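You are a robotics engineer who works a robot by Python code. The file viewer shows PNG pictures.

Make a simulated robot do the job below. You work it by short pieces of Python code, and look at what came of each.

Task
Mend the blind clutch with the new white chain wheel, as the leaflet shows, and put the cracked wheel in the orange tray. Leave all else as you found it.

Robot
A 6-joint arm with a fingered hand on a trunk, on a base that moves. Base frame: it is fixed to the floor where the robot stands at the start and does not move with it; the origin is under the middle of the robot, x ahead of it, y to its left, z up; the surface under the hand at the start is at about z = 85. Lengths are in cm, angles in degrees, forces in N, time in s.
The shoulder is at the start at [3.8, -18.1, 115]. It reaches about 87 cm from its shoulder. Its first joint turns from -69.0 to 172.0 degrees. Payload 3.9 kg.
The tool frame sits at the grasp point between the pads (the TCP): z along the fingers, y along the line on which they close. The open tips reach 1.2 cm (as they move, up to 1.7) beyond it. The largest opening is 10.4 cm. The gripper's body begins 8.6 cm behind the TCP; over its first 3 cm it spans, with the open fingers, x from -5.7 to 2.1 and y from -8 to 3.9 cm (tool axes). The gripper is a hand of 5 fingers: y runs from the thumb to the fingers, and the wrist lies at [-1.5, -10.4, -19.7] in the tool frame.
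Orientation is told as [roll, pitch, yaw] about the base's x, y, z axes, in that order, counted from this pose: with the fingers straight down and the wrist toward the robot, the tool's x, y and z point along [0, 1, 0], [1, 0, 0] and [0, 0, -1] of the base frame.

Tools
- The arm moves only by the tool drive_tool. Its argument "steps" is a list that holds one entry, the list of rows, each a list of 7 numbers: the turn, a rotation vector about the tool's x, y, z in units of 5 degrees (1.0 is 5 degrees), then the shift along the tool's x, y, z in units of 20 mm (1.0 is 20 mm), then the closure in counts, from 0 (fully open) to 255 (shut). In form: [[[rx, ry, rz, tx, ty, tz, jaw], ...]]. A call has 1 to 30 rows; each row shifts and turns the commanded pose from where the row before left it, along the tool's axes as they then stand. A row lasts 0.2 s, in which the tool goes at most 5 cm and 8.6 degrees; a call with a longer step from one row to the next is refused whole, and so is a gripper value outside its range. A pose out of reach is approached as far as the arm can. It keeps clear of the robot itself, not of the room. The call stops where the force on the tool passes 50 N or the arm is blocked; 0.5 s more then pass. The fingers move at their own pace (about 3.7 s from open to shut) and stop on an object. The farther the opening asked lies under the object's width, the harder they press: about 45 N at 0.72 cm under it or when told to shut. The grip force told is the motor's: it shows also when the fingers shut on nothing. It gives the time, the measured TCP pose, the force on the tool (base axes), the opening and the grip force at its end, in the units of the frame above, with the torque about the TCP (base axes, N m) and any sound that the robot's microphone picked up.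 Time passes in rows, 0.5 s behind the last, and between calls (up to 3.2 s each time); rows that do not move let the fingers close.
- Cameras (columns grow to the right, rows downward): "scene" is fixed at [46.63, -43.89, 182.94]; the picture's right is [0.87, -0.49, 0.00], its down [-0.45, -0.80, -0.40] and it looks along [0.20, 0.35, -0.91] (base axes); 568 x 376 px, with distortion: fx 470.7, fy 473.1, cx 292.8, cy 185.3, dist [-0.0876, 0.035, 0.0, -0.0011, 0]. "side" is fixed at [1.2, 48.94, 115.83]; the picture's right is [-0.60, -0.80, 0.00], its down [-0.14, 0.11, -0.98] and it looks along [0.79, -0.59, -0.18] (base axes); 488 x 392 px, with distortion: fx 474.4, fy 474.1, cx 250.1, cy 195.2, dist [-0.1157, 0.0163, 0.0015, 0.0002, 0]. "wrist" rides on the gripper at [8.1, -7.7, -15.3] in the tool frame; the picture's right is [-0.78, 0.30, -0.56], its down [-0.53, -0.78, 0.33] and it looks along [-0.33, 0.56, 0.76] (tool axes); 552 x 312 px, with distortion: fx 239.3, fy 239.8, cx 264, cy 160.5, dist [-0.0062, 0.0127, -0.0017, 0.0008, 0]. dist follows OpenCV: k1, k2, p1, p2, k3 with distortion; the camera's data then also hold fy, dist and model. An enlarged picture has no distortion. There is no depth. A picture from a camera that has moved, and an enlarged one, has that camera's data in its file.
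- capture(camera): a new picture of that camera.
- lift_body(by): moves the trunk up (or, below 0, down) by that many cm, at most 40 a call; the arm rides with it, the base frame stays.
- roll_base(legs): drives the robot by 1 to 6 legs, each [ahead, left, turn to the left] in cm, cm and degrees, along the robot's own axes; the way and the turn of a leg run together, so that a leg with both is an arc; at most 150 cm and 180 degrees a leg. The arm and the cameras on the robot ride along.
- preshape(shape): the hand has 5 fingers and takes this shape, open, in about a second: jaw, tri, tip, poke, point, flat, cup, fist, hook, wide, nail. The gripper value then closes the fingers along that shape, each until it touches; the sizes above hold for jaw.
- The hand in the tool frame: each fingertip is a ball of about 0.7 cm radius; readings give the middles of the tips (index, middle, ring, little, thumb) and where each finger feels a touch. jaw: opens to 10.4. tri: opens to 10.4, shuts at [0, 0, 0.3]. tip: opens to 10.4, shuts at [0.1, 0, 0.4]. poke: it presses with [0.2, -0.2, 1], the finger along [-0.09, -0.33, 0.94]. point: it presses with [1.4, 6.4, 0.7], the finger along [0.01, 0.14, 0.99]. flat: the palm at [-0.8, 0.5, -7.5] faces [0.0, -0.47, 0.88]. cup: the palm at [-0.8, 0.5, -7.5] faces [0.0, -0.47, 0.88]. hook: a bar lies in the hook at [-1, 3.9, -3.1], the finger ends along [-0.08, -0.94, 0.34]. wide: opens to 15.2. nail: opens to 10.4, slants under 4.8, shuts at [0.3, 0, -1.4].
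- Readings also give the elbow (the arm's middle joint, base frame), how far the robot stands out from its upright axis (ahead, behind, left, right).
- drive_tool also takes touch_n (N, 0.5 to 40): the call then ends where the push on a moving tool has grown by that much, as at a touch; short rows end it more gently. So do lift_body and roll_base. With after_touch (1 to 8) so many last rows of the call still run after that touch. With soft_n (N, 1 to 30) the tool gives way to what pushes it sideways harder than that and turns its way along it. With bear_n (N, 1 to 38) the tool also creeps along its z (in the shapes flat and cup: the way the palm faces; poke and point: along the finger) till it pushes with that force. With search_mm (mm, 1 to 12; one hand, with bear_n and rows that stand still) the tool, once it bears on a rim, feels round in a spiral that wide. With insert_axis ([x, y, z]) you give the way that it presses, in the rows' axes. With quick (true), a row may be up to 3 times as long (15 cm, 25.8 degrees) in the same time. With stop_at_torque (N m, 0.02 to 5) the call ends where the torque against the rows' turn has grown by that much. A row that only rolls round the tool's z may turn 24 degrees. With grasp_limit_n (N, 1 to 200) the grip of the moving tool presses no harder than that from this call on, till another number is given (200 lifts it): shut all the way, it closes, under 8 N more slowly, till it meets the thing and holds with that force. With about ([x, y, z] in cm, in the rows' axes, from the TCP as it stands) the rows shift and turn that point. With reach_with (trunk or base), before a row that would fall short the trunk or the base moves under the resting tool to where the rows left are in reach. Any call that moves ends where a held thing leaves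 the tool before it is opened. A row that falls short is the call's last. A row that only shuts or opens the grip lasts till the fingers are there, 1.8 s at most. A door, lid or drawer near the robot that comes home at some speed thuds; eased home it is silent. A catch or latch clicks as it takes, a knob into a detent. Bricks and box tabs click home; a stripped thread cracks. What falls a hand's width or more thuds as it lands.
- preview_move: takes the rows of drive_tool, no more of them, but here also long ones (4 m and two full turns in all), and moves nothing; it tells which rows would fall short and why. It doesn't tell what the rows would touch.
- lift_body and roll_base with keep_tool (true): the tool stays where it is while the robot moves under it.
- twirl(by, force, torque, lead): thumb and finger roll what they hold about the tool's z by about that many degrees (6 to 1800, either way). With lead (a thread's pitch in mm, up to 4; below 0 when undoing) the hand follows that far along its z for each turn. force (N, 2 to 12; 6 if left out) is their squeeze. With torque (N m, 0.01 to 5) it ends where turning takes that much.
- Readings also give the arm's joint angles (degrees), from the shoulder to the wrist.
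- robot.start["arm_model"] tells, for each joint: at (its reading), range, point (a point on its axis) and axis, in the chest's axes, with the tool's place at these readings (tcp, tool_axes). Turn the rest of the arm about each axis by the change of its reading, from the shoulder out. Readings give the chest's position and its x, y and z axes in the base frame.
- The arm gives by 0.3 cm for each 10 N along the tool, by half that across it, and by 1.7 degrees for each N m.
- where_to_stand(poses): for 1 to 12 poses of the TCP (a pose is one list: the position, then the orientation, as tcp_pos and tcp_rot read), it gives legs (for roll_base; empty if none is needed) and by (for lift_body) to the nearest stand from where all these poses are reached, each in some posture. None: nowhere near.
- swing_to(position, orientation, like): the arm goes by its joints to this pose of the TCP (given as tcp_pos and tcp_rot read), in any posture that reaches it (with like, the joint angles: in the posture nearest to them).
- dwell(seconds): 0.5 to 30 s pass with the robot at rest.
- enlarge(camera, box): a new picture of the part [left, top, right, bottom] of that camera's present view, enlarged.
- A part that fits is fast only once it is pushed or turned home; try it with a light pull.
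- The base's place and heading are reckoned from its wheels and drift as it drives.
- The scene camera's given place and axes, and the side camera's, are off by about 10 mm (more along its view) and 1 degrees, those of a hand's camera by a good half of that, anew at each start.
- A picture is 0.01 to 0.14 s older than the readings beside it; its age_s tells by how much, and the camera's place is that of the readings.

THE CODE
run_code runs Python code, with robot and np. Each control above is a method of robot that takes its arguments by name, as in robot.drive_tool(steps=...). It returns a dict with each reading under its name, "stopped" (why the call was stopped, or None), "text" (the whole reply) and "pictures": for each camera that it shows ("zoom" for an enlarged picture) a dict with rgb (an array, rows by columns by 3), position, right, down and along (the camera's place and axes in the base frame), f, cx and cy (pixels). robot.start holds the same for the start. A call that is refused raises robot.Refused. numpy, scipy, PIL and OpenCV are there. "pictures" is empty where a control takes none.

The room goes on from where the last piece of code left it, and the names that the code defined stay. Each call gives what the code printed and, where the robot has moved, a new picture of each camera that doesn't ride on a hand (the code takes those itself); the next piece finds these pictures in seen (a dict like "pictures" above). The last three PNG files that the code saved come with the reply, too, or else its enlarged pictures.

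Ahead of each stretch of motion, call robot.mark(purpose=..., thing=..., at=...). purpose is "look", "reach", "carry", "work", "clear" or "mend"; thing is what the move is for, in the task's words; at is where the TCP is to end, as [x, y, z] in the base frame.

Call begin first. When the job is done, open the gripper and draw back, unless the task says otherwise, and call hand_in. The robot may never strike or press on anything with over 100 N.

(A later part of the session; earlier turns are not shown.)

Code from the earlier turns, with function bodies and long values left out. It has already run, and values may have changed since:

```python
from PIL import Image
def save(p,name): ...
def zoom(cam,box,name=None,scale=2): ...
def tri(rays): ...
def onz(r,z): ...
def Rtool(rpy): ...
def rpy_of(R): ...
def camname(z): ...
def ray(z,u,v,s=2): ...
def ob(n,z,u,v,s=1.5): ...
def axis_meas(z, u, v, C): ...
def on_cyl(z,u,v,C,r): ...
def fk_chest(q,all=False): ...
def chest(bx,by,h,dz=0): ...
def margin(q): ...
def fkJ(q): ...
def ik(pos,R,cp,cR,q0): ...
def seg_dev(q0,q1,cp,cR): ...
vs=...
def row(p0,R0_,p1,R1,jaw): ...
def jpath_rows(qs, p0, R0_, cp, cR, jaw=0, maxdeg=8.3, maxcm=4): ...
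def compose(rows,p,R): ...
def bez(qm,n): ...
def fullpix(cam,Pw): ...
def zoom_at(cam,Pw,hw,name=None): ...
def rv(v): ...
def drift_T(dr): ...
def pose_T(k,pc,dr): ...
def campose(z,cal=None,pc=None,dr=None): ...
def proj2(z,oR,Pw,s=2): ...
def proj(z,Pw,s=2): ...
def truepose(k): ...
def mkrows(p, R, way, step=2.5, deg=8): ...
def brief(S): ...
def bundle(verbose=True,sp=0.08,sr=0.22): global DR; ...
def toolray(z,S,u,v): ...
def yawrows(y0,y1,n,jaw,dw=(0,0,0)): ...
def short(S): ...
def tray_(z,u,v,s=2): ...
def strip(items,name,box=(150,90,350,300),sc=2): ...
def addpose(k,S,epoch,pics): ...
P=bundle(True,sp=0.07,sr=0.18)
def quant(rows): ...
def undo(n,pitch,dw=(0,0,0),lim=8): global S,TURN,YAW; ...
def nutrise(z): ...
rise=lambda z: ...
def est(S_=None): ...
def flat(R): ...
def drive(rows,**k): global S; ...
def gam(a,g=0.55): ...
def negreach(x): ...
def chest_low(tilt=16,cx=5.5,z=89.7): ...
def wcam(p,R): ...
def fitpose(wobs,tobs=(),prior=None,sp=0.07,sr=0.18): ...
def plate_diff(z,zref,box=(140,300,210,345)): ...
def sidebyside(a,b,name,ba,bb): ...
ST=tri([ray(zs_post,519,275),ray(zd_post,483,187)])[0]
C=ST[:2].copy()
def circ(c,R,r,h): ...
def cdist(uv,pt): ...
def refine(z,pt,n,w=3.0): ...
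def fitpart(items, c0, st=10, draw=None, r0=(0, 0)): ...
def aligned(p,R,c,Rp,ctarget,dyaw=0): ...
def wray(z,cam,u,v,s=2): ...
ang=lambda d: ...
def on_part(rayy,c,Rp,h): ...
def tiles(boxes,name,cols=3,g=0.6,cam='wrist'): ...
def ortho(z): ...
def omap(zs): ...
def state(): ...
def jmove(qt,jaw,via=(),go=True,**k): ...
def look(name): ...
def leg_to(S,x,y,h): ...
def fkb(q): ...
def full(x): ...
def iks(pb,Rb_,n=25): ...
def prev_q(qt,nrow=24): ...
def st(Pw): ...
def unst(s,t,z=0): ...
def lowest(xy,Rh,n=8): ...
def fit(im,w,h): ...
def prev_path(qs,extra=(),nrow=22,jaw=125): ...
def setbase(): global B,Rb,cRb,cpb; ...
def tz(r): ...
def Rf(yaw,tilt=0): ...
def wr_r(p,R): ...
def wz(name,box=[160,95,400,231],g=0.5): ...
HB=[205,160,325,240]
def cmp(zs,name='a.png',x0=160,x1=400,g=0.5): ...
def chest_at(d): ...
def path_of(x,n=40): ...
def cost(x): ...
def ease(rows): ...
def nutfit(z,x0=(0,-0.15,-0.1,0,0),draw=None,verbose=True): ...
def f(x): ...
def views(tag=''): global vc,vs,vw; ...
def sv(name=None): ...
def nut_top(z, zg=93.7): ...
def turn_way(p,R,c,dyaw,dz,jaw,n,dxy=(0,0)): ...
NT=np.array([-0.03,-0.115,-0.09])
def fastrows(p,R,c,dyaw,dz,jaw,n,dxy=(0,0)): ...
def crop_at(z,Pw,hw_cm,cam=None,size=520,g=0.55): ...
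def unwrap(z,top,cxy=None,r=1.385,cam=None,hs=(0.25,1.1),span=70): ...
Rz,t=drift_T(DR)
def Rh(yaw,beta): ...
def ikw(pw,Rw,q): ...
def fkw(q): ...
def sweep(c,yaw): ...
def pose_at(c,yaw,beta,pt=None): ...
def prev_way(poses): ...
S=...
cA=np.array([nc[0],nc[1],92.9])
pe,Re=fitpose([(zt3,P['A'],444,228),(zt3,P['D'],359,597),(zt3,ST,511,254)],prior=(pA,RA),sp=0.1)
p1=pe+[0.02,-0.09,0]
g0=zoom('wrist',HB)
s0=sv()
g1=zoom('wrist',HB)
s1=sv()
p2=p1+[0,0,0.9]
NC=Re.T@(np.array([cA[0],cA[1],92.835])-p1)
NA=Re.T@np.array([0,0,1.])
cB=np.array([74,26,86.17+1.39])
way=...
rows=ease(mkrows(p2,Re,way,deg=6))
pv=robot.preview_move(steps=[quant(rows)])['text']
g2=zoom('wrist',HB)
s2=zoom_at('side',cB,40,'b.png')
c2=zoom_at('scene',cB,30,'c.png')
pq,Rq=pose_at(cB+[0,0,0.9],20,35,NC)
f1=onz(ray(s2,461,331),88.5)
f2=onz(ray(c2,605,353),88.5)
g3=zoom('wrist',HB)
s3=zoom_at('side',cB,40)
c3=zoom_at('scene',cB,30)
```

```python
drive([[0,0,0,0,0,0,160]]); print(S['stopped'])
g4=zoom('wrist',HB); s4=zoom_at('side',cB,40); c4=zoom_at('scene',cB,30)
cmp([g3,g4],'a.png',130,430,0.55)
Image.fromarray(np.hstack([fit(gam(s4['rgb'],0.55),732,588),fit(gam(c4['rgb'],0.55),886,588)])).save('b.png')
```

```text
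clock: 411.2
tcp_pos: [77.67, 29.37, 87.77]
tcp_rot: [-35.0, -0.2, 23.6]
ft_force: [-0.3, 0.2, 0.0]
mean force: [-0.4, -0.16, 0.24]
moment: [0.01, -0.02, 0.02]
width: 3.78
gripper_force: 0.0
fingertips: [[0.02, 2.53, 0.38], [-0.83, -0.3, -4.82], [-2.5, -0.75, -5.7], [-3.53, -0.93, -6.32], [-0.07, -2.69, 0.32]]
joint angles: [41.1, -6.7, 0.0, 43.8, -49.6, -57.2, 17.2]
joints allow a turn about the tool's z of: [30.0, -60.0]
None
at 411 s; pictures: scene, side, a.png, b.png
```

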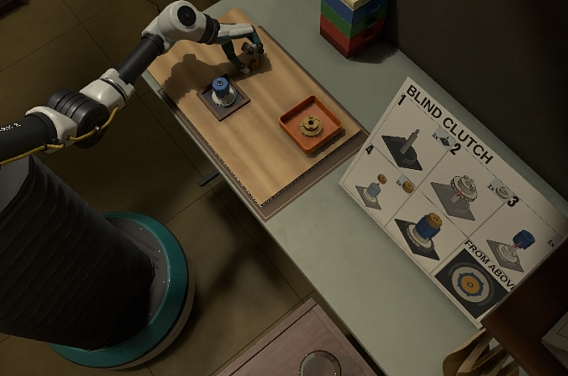

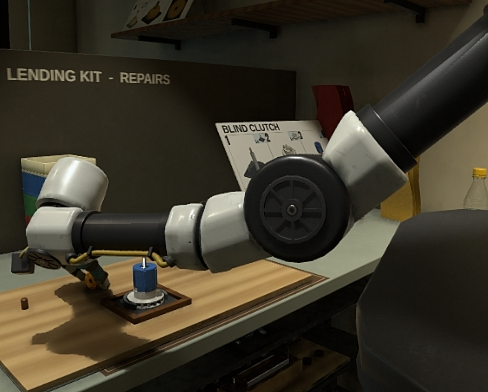

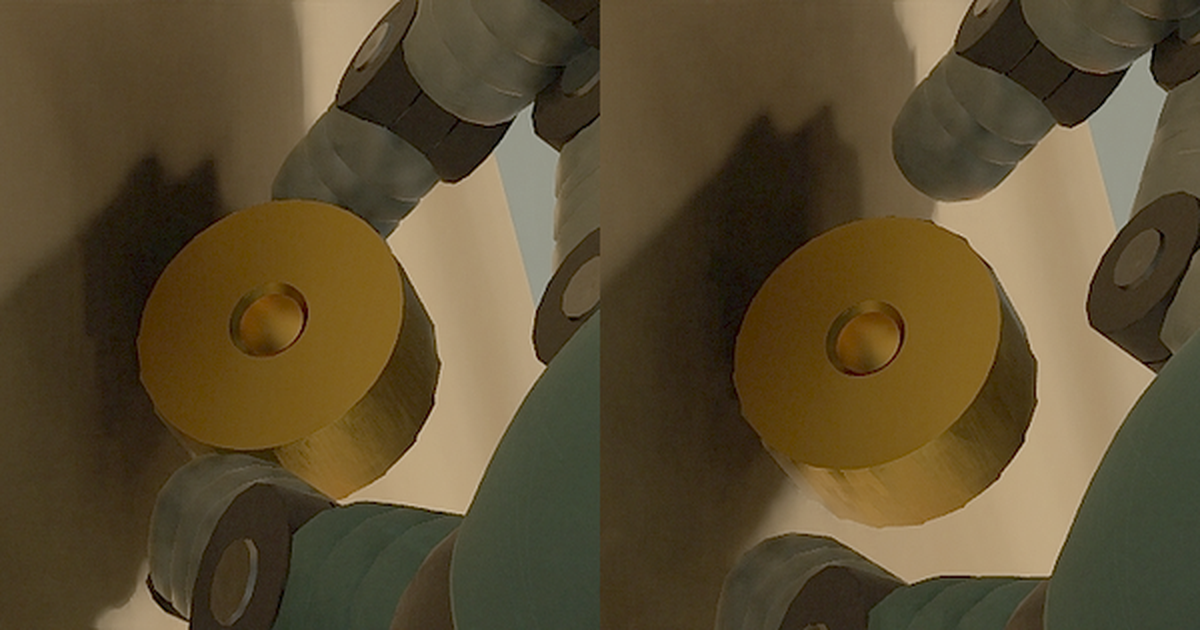

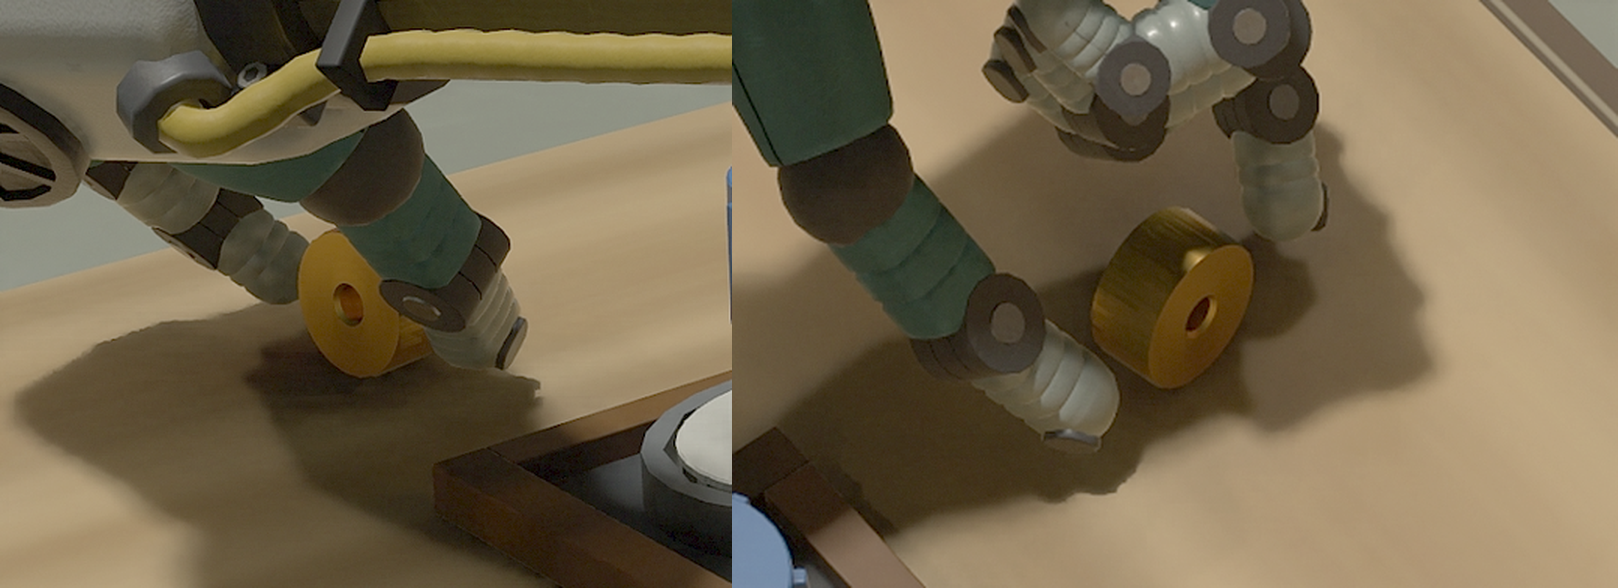

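```python
pe,Re=est(); PT=np.array([0.0,0,0.37]); cc=pe+Re@(PT+[0,-0.15,0])+[0,0,0.12]; print(cc)
way=[(cc+[0,0,0.15*np.sin(np.pi*i/10)]-Re@rv([0,7*i,0])@PT,Re@rv([0,7*i,0]),160) for i in range(1,11)]
rows=ease(mkrows(pe,Re,way)); pv=robot.preview_move(steps=[quant(rows)])['text']; print(len(rows),pv); assert pv.startswith('every')
drive(rows); print(S['stopped'])
g5=wz('a.png',HB,0.6); s5=zoom_at('side',cB,40,'b.png'); c5=zoom_at('scene',cB,30,'c.png'); print(est()[0],way[-1][0])
```

```text
[73.935 25.845 87.563]
12 every row is in reach
fingertips at the last pose, as now bent (base frame): [[79.9, 30.3, 87.6], [78.6, 25.8, 91.4], [79.0, 23.9, 91.2], [79.4, 22.7, 91.1], [75.1, 28.1, 87.6]]
clock: 414.1
tcp_pos: [77.59, 29.07, 87.95]
tcp_rot: [34.7, -0.3, 23.5]
ft_force: [-0.4, 0.2, 0.2]
moment: [-0.01, 0.0, -0.01]
width: 3.78
gripper_force: 0.0
fingertips: [[0.02, 2.53, 0.38], [-0.86, -0.36, -4.79], [-2.49, -0.75, -5.54], [-3.55, -0.89, -6.26], [-0.07, -2.69, 0.32]]
joint angles: [36.4, 17.3, 0.0, 60.7, 45.7, -58.8, 5.1]
joints allow a turn about the tool's z of: [80.0, -30.0]
None
[73.96  25.595 87.962] [74.007 25.645 87.866]
at 414 s; pictures: scene, side, a.png, b.png, c.png
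```

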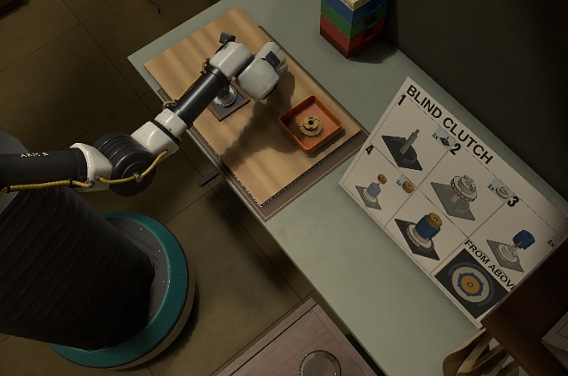

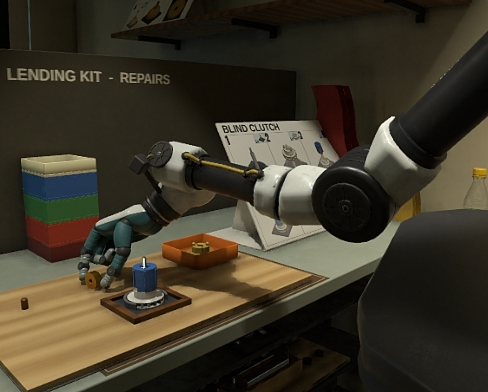

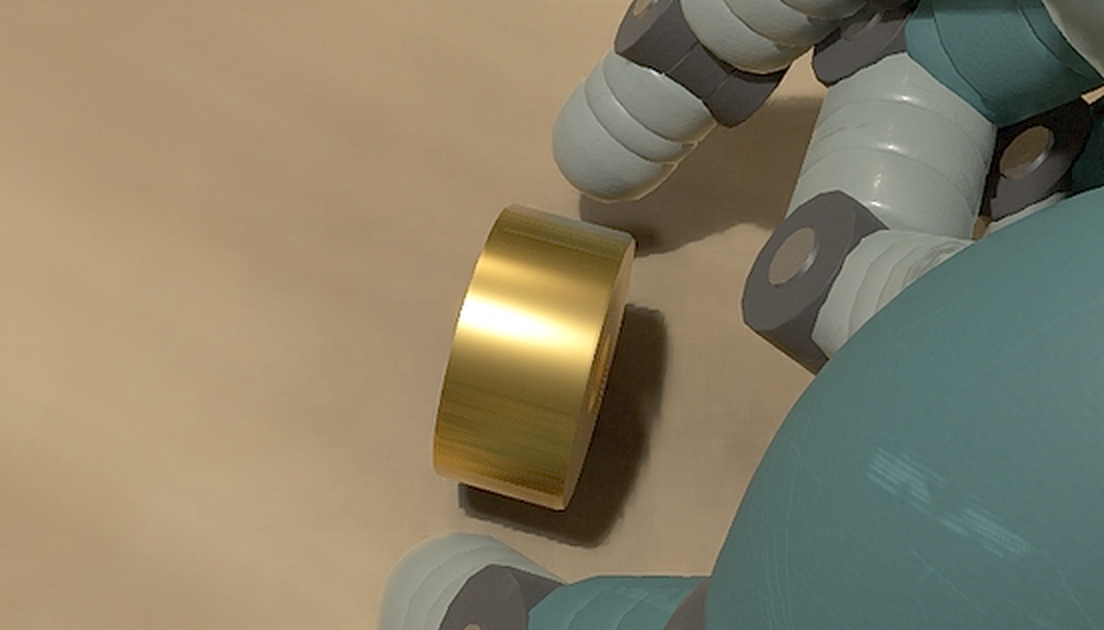

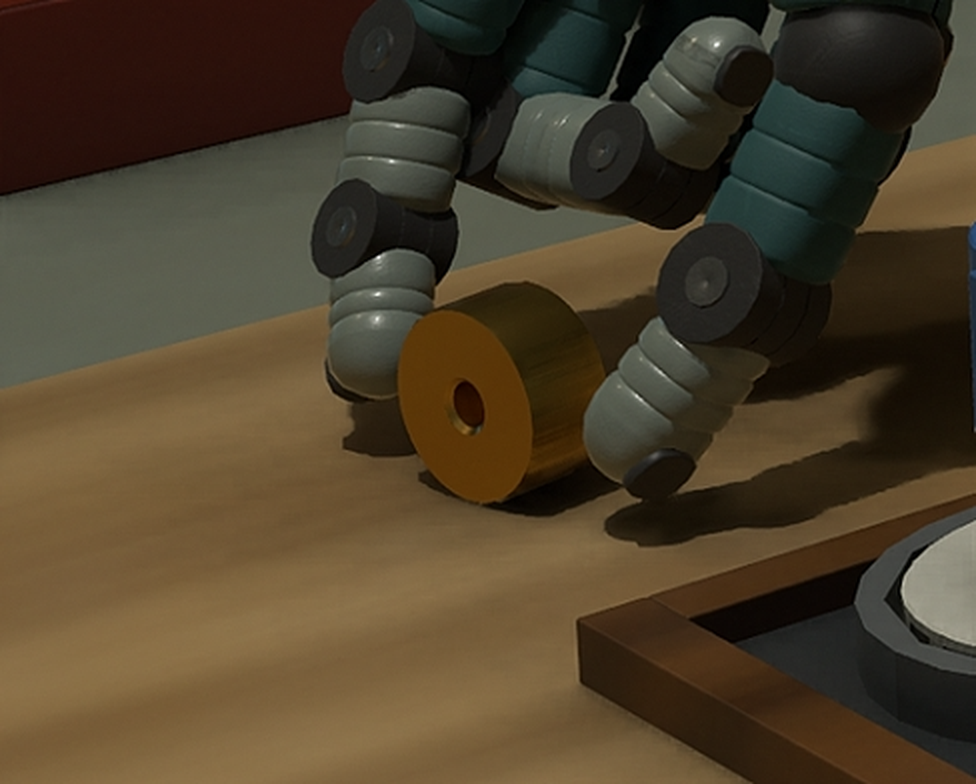

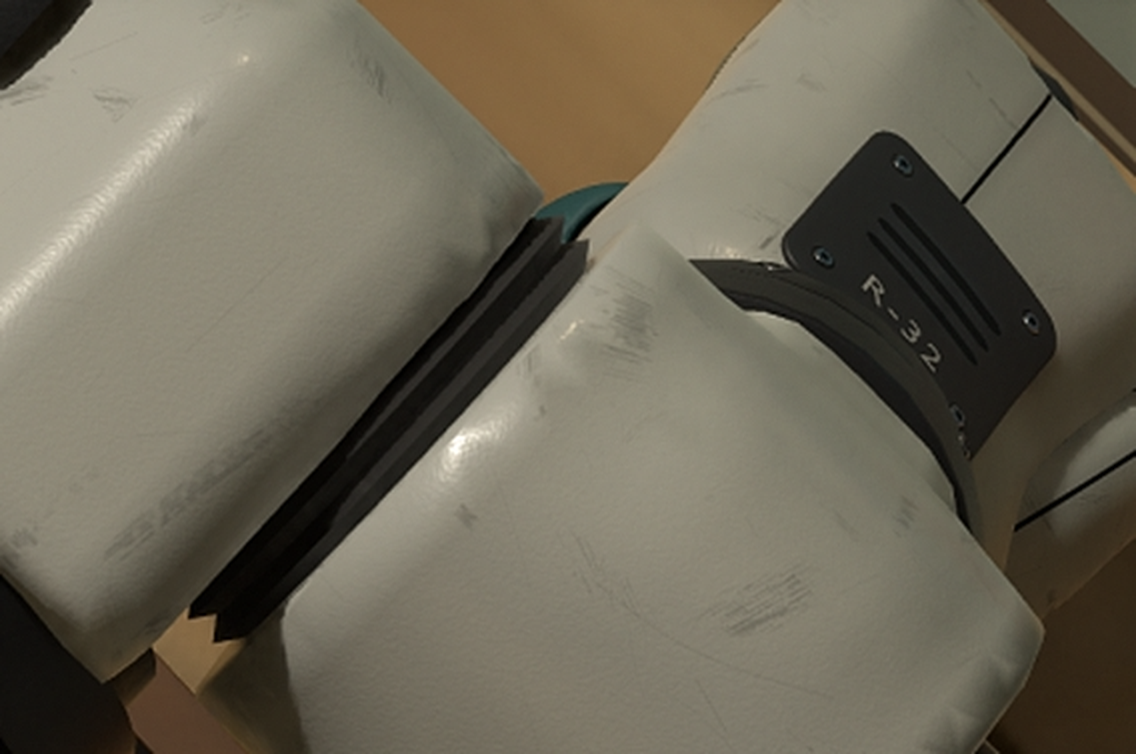

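```python
pe,Re=est(); lat=np.array([np.cos(np.radians(110)),np.sin(np.radians(110)),0]); p1=pe+0.04*lat+[0,0,-0.08]
drive(mkrows(pe,Re,[(p1,None,160)])+[[0,0,0,0,0,0,255]]*2,grasp_limit_n=7); print(S['stopped'])
g6=zoom('wrist',HB); s6=zoom_at('side',cB,40)
if 2.1<S['width']<2.9:
    drive(mkrows(p1,Re,[(p1+[0,0,0.8],None,255,0.27)])); print(S['stopped'])
g7=zoom('wrist',HB); s7=zoom_at('side',cB,40); cmp([g6,g7],'a.png',130,430,0.7)
Image.fromarray(np.hstack([fit(gam(z['rgb'],0.6),732,588) for z in (s6,s7)])).save('b.png')
```

```text
clock: 416.1
tcp_pos: [77.38, 29.09, 87.81]
tcp_rot: [34.8, -0.3, 23.5]
ft_force: [-0.7, -0.4, 0.4]
mean force: [-0.03, -0.12, 0.25]
moment: [0.03, 0.02, 0.03]
width: 2.42
gripper_force: 7.2
fingertips: [[0.03, 1.9, 0.45], [-0.79, -0.35, -5.47], [-2.5, -0.6, -6.26], [-3.58, -0.68, -6.85], [0.08, -1.77, 0.26]]
touch: [[0.0, 1.38, 0.23], -, -, -, [0.0, -1.31, 0.28]]
joint angles: [36.4, 17.2, 0.0, 60.6, 45.8, -58.7, 5.0]
joints allow a turn about the tool's z of: [80.0, -30.0]
None
clock: 417.0
tcp_pos: [77.59, 29.02, 88.69]
tcp_rot: [34.7, -0.3, 23.5]
ft_force: [-0.4, 0.0, -0.7]
moment: [0.01, 0.04, -0.02]
width: 2.42
gripper_force: 6.9
fingertips: [[0.03, 1.9, 0.45], [-0.79, -0.17, -5.74], [-2.49, -0.45, -6.46], [-3.68, -0.58, -6.99], [0.08, -1.77, 0.26]]
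touch: [[0.02, 1.42, 0.28], -, -, -, [0.0, -1.32, 0.32]]
joint angles: [36.4, 17.4, 0.0, 61.9, 45.4, -59.7, 6.0]
joints allow a turn about the tool's z of: [80.0, -30.0]
None
at 417 s; pictures: scene, side, a.png, b.png
```

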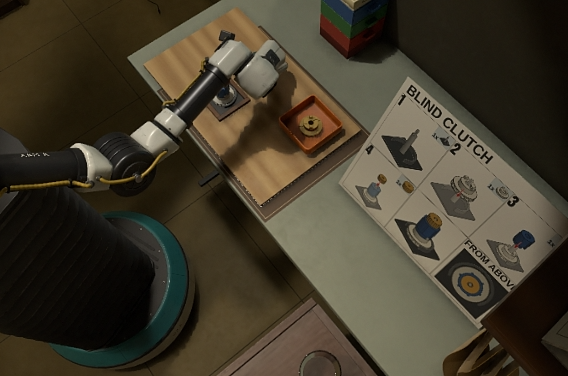

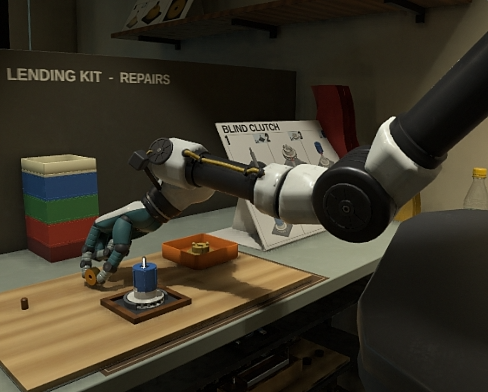

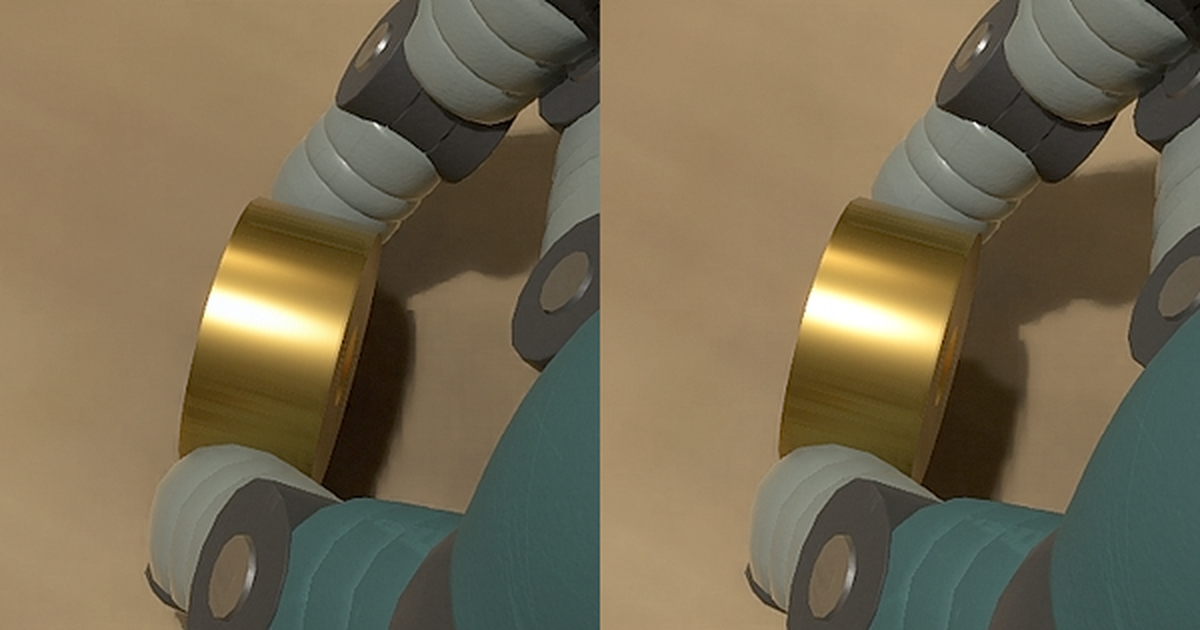

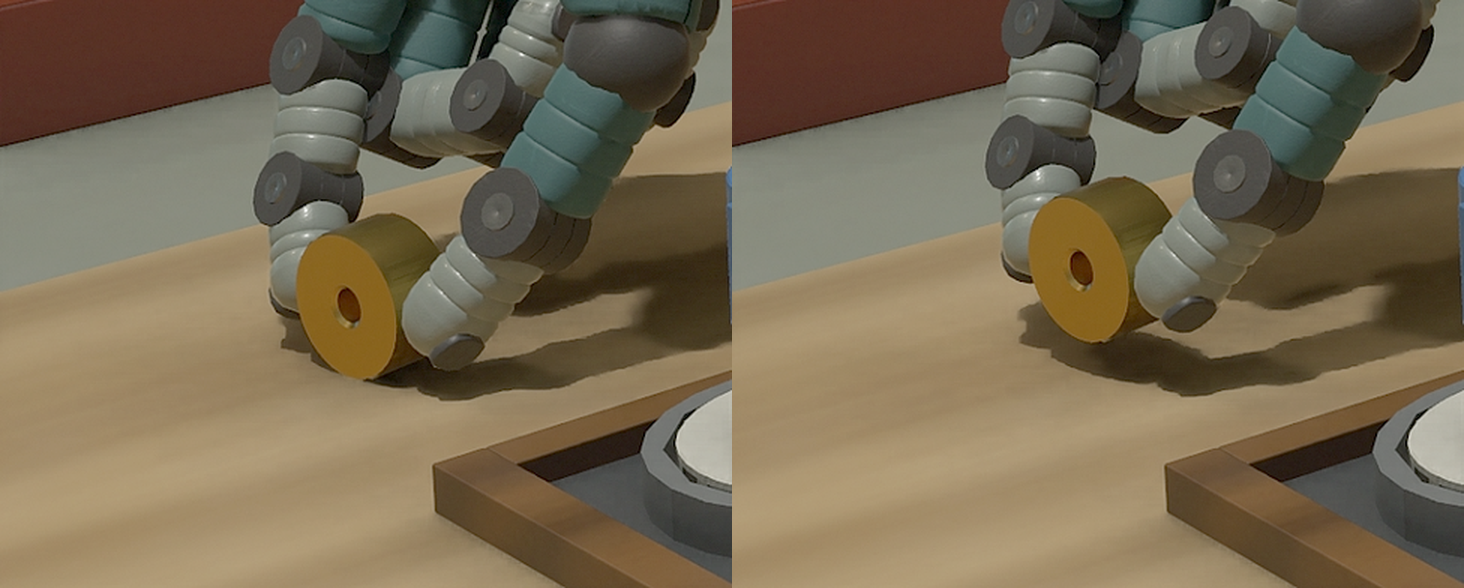

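```python
p2=p1+[0,0,0.8]; NC=np.array([0.0,0.03,0.36])
way=[(*pose_at([74,25.8,92.5],27,-18,NC),255,1.2),(*pose_at([71.5,25,96],45,10,NC),255,1.3),(*pose_at([67,23.2,96.5],70,38,NC),255,1.3),(*pose_at([*C,96],86,55,NC),255,1.2),(*pose_at([*C,94.9],86,55,NC),255,0.6)]
rows=ease(mkrows(p2,Re,way,deg=6)); pv=robot.preview_move(steps=[quant(rows)])['text']; print(len(rows),pv); assert pv.startswith('every')
robot.mark(purpose='carry',thing='brass thumb nut',at=[float(x) for x in Rz.T@(pose_at([*C,93.3],86,55,NC)[0]-t)])
drive(rows); print(S['stopped'])
def views2():
    global vw,vs,vc
    vw=wz('a.png',[100,130,340,280],0.6); vs=sv('b.png'); vc=zoom_at('scene',ST,30)
    Image.fromarray(gam(vc['rgb'],0.6)).resize((vc['rgb'].shape[1]*2,vc['rgb'].shape[0]*2),Image.LANCZOS).save('c.png')
    pe,Re=est(); print(pe,rpy_of(Re),{k:proj2(vw,wcam(pe,Re),P[k]).round(1).tolist() for k in 'ABCD'},proj2(vw,wcam(pe,Re),ST))
views2()
```

```text
25 every row is in reach
fingertips at the last pose, as now bent (base frame): [[67.1, 26.4, 94.9], [62.5, 24.3, 99.1], [62.9, 24.0, 100.9], [63.1, 23.9, 102.1], [67.0, 22.7, 94.9]]
clock: 423.1
tcp_pos: [66.81, 24.45, 95.15]
tcp_rot: [-54.9, -0.2, 89.6]
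ft_force: [-0.2, -0.3, -0.9]
moment: [0.01, -0.01, 0.03]
width: 2.16
gripper_force: 7.4
fingertips: [[0.04, 1.92, 0.42], [-0.77, -0.27, -5.93], [-2.49, -0.45, -6.46], [-3.68, -0.58, -6.99], [0.03, -1.94, 0.3]]
touch: [[-0.03, 1.42, 0.37], -, -, -, [0.01, -1.33, 0.28]]
joint angles: [2.6, 5.6, 0.0, 116.5, 14.0, -56.0, -74.7]
joints allow a turn about the tool's z of: [20.0, -100.0]
None
[62.885 21.763 95.088] [-54.847  -0.163  86.06 ] {'A': [512.7, 80.5], 'B': [348.2, 472.9], 'C': [73.0, 434.1], 'D': [371.3, -142.0]} [669.915 296.774]
at 423 s; pictures: scene, side, a.png, b.png, c.png
```

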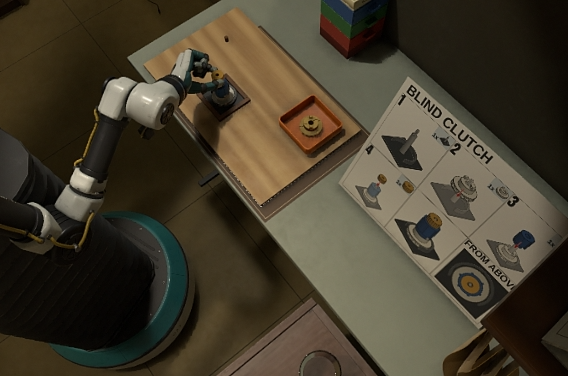

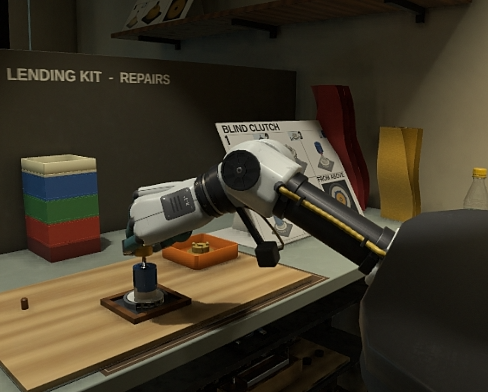

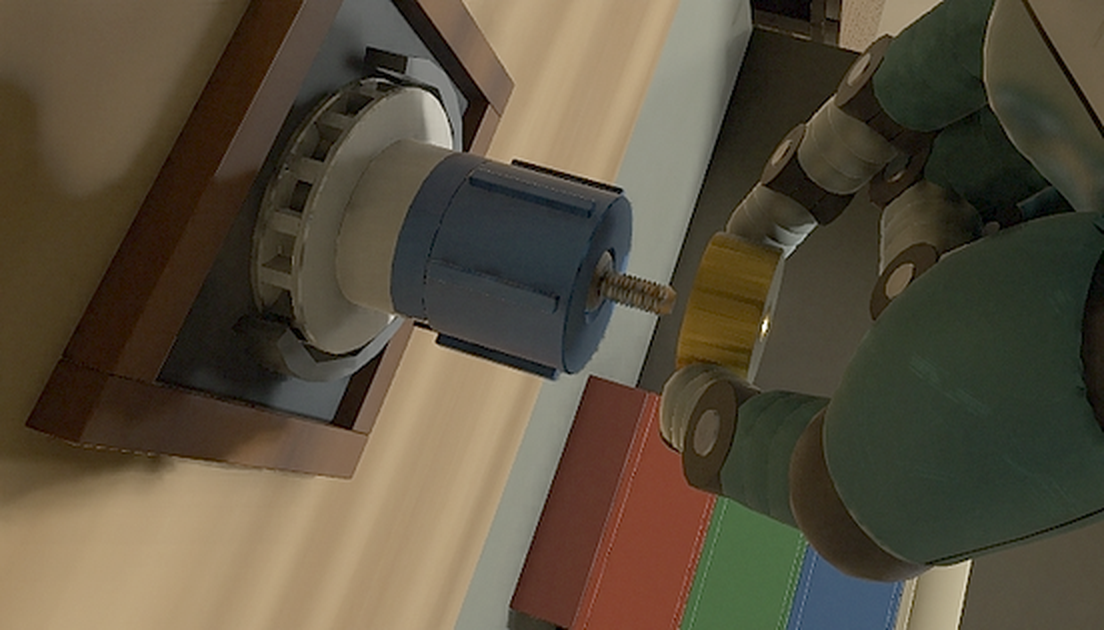

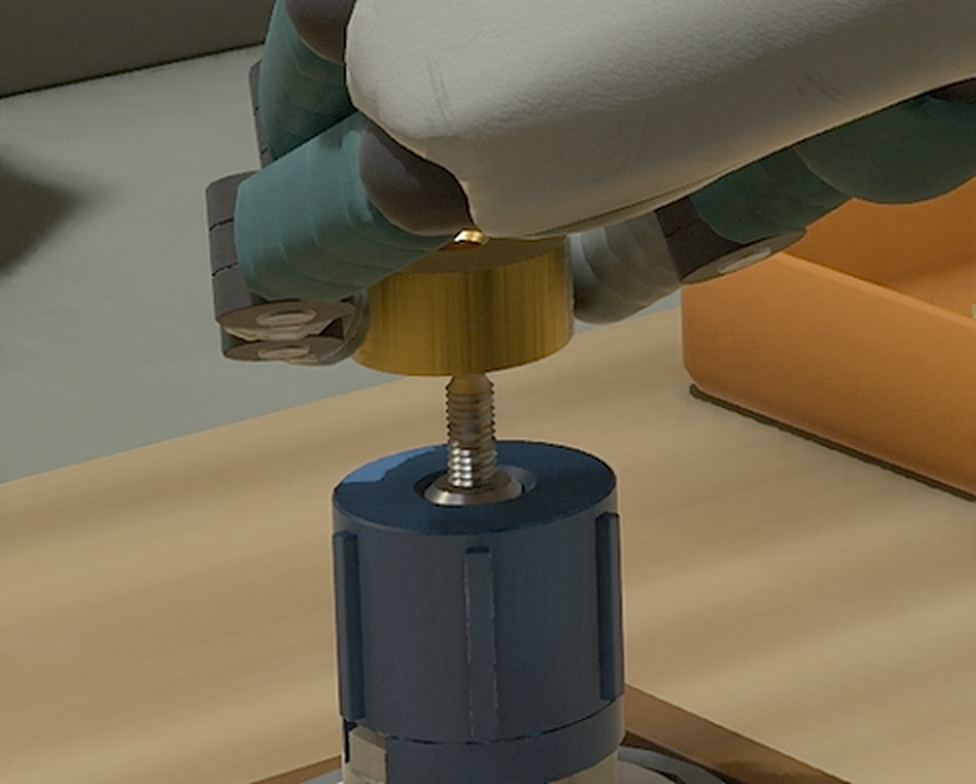

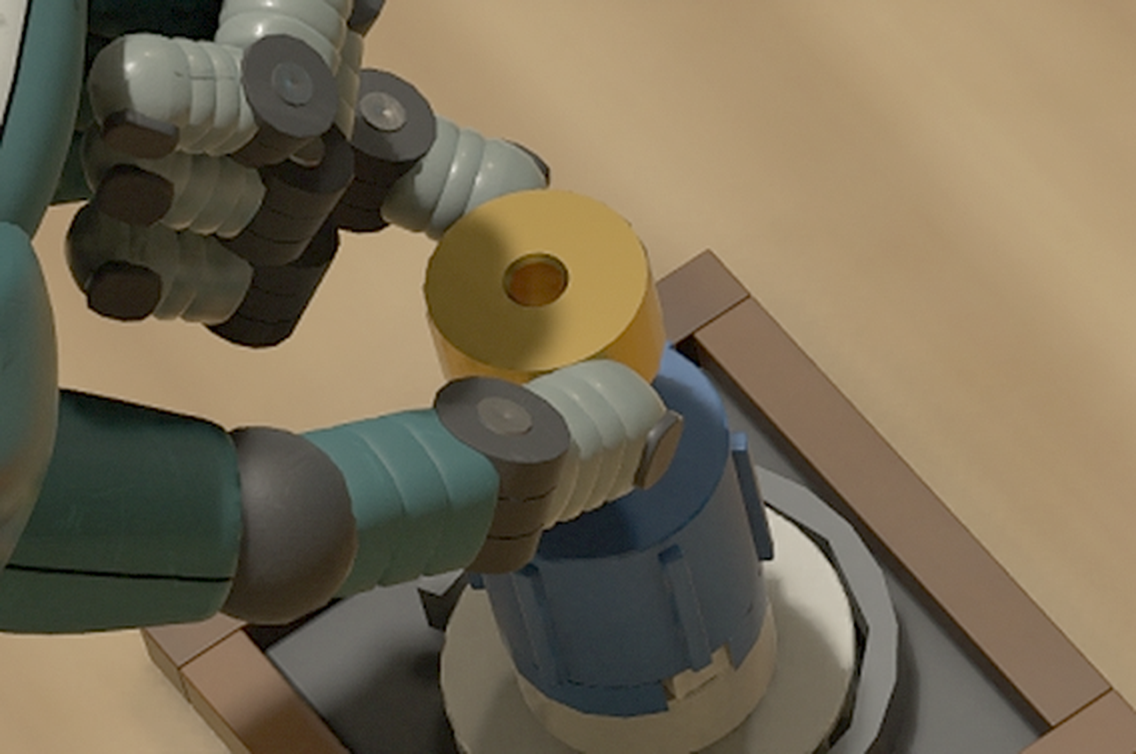

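```python
pe,Re=fitpose([(vw,P['A'],514,83),(vw,P['B'],352,478),(vw,P['C'],77,445),(vw,ST,673,301)],sp=0.15)
cam=wcam(pe,Re)
nw,err=tri([ray(vc,536,280),wray(vw,cam,765,324)]); print(nw,err)
c_,Rn=fitpart([(vs,None,1.37,0,[(420,273),(480,270),(520,263),(555,252)]),(vs,None,1.38,-1.33,[(573,335),(380,370),(430,376),(520,367),(555,353)]),
 (vc,None,1.37,0,[(426,288),(450,228),(500,196),(560,190),(620,215),(648,270),(625,330),(560,367),(500,368),(450,343)]),
 (vw,cam,1.38,-1.33,[(703,253),(688,295),(679,340)]),(vw,cam,1.37,0,[(782,285),(773,325),(762,358)])],nw)
print(c_[:2]-C)
```

```text
pose [62.867 21.827 94.996] [-54.811  -0.345  85.882] corr [-0.018  0.064 -0.092  0.183  0.023 -0.178] res [ 0.2  0.5 -0.4 -0.1 -0.1 -0.7  0.3  0.5]
[63.124 21.818 95.414] [0.02, 0.02]
part [63.123 21.866 95.41 ] tilt [-1.004  0.116] res [-1.  -0.5 -0.5 -0.5  2.2  0.3  1.1  1.1  1.3 -0.5  0.4  0.8  0.5  0.1  0.5 -0.3  0.3 -0.1  0.4  0.8  0.2 -0.3  0.3 -0.7  1.1]
[-0.044  0.127]
at 423 s; pictures: none, as the robot has not moved
```

```python
c_=(c_+nw)/2; pt,Rt=aligned(pe,Re,c_,rv([-0.7,0.1,0]),[*C,95.2])
rows=mkrows(pe,Re,[(pt,Rt,255,0.15),(pt-[0,0,1.05],Rt,255,0.2),(pt-[0,0,1.55],Rt,255,0.06)])
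drive(rows,touch_n=2.2); print(S['stopped']); views2()
```

```text
clock: 427.0
tcp_pos: [66.83, 24.42, 93.65]
tcp_rot: [-55.1, -0.7, 89.6]
ft_force: [-0.4, -1.1, 1.5]
moment: [0.05, 0.0, 0.02]
width: 2.24
gripper_force: 6.7
fingertips: [[0.04, 1.92, 0.42], [-0.77, -0.27, -5.93], [-2.49, -0.45, -6.46], [-3.68, -0.58, -6.99], [-0.14, -1.89, 0.32]]
touch: [[0.02, 1.31, 0.37], -, -, -, [-0.1, -1.34, 0.34]]
joint angles: [1.5, 5.7, 0.0, 114.5, 14.8, -52.6, -75.3]
joints allow a turn about the tool's z of: [20.0, -100.0]
stopped in row 17: the force on the tool changed by as much as was asked; the commanded pose now lies on the row's line, as far along as the tool got
stopped in row 17: the force on the tool changed by as much as was asked; the commanded pose now lies on the row's line, as far along as the tool got
[62.924 21.732 93.61 ] [-55.066  -0.681  86.084] {'A': [562.2, 93.1], 'B': [406.5, 493.8], 'C': [164.7, 468.1], 'D': [445.8, -126.6]} [744.839 316.152]
at 427 s; pictures: scene, side, a.png, b.png, c.png
```

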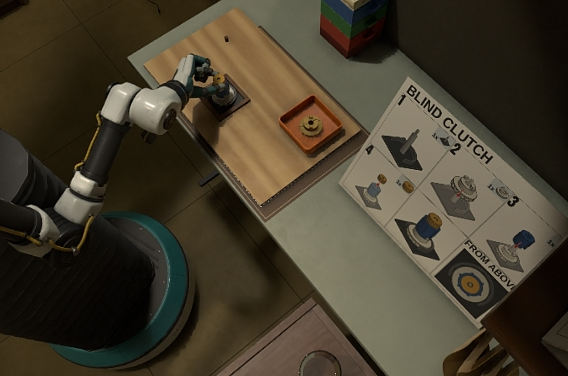

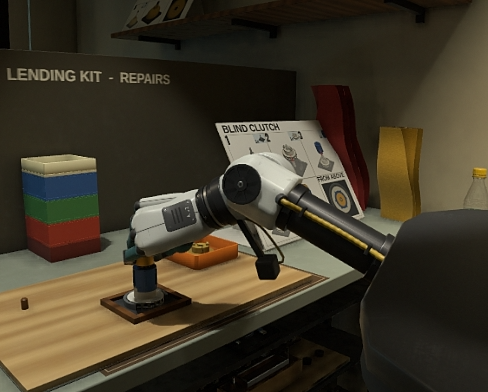

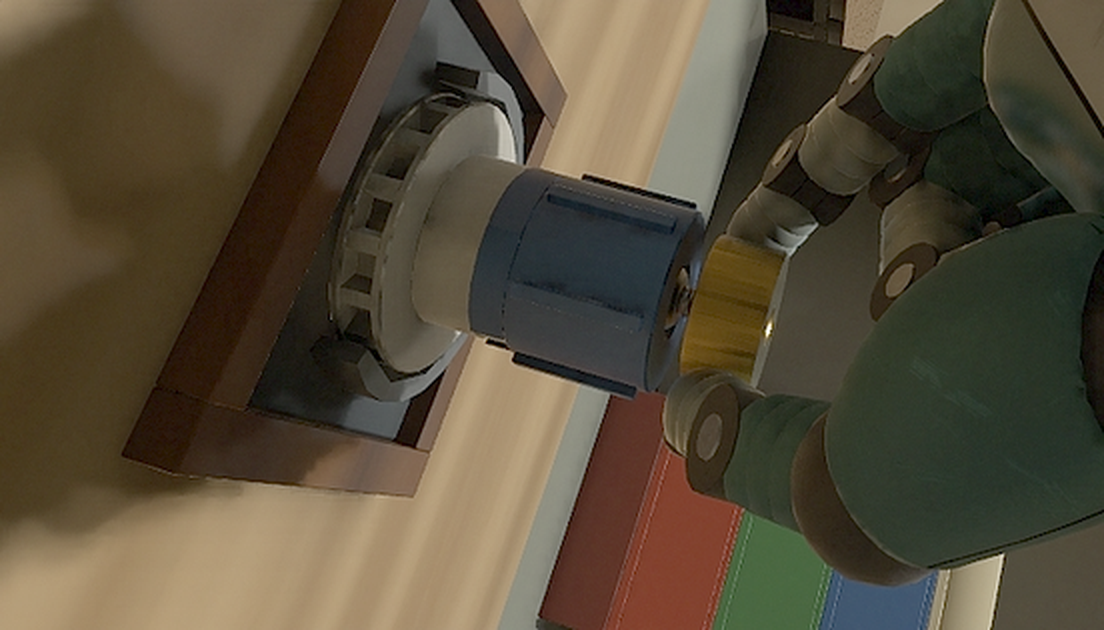

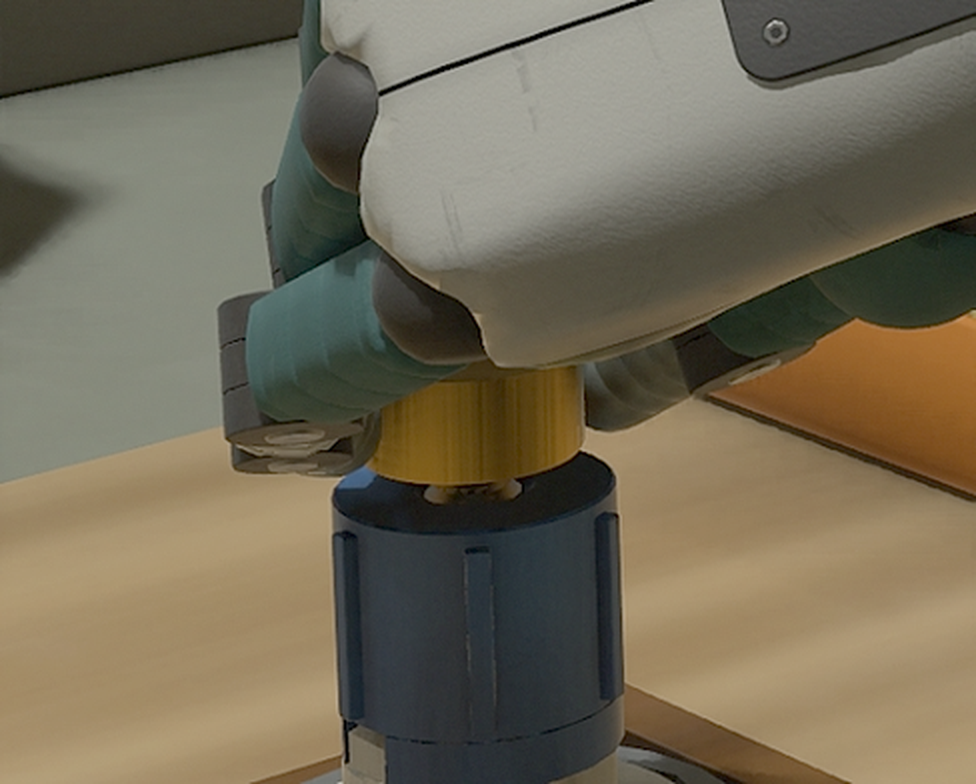

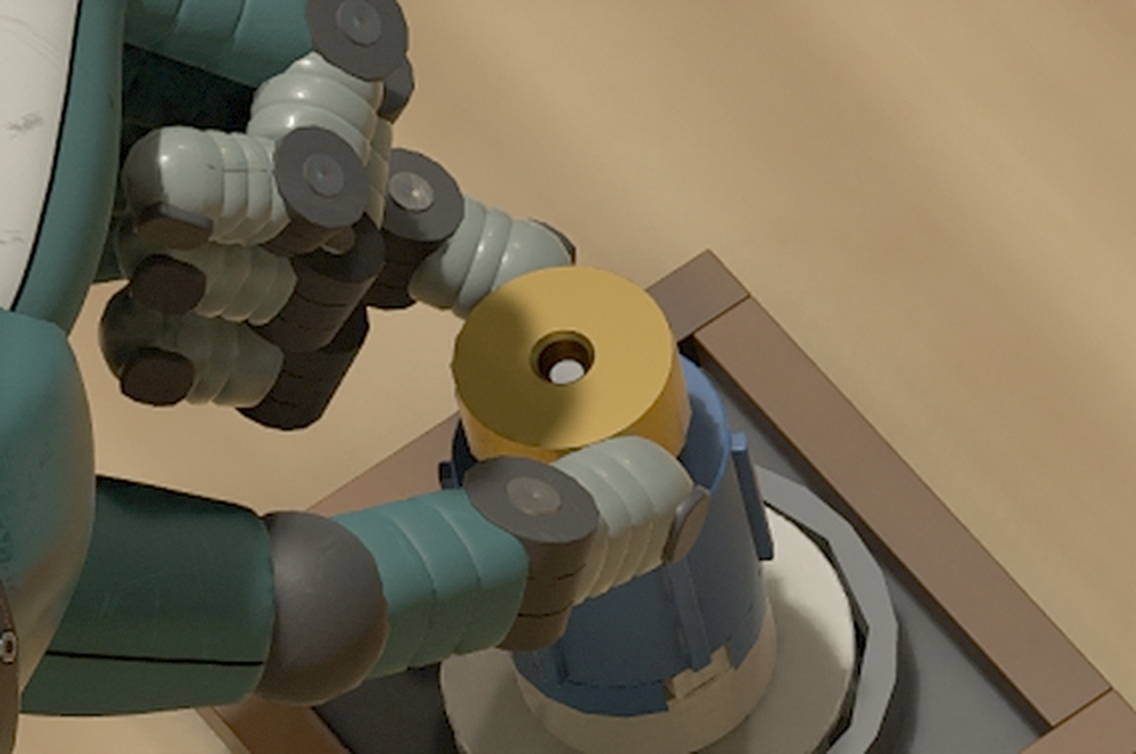

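```python
pe,Re=est(); cc=pe+Re@NC
RU=Rtool([0,0,102]); pU=np.array([*C,95.9])-RU@NT
rows=[[0,0,0,0,0,0,150]]+mkrows(pe,Re,[(*pose_at(cc+[0,0,1.0],90,40,NC),110),(pU,RU,60)],deg=8.2)
pv=robot.preview_move(steps=[quant(rows)])['text']; print(len(rows),pv); assert pv.startswith('every')
robot.mark(purpose='reach',thing='brass thumb nut',at=[float(x) for x in Rz.T@(np.array([*C,93.75])-t)])
drive(rows); print(S['stopped'])
S=robot.preshape(shape='tri'); drive([[0,0,0,0,0,0,158]]*2)
views(); print(nut_top(vs,93.9))
```

```text
9 every row is in reach
fingertips at the last pose, as now bent (base frame): [[66.5, 26.3, 95.3], [67.8, 24.5, 101.6], [69.6, 24.7, 102.2], [70.7, 24.9, 102.7], [67.6, 22.7, 95.4]]
clock: 430.3
tcp_pos: [67.02, 24.6, 95.75]
tcp_rot: [0.1, -0.2, 105.3]
ft_force: [0.9, 0.2, -0.2]
moment: [0.02, -0.03, 0.0]
width: 7.99
gripper_force: 0.0
fingertips: [[0.0, 4.78, 0.35], [-0.89, -0.44, -4.76], [-2.53, -0.64, -5.61], [-3.69, -0.92, -6.15], [0.01, -4.84, 0.29]]
joint angles: [36.6, 19.6, 0.0, 84.0, 55.7, -105.7, -60.2]
joints allow a turn about the tool's z of: [180.0, -20.0]
None
clock: 433.8
tcp_pos: [66.98, 24.6, 95.74]
tcp_rot: [0.0, -0.1, 105.3]
ft_force: [-0.4, -0.3, 0.4]
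mean force: [0.01, -0.13, -0.12]
moment: [0.0, -0.03, -0.03]
width: 4.04
gripper_force: 0.0
fingertips: [[0.92, 2.72, 0.4], [-0.92, 2.76, 0.41], [-2.51, -0.68, -5.5], [-3.63, -0.99, -6.19], [0.01, -2.81, 0.27]]
joint angles: [36.4, 19.7, 0.0, 84.3, 55.7, -105.7, -60.1]
joints allow a turn about the tool's z of: [180.0, -20.0]
[63.035 21.882 95.744] [  0.013  -0.168 101.803] {'B': [487.7, 625.3], 'C': [120.9, 442.8], 'D': [356.4, 64.8]}
93.96
at 434 s; pictures: scene, side, a.png, b.png, c.png
```

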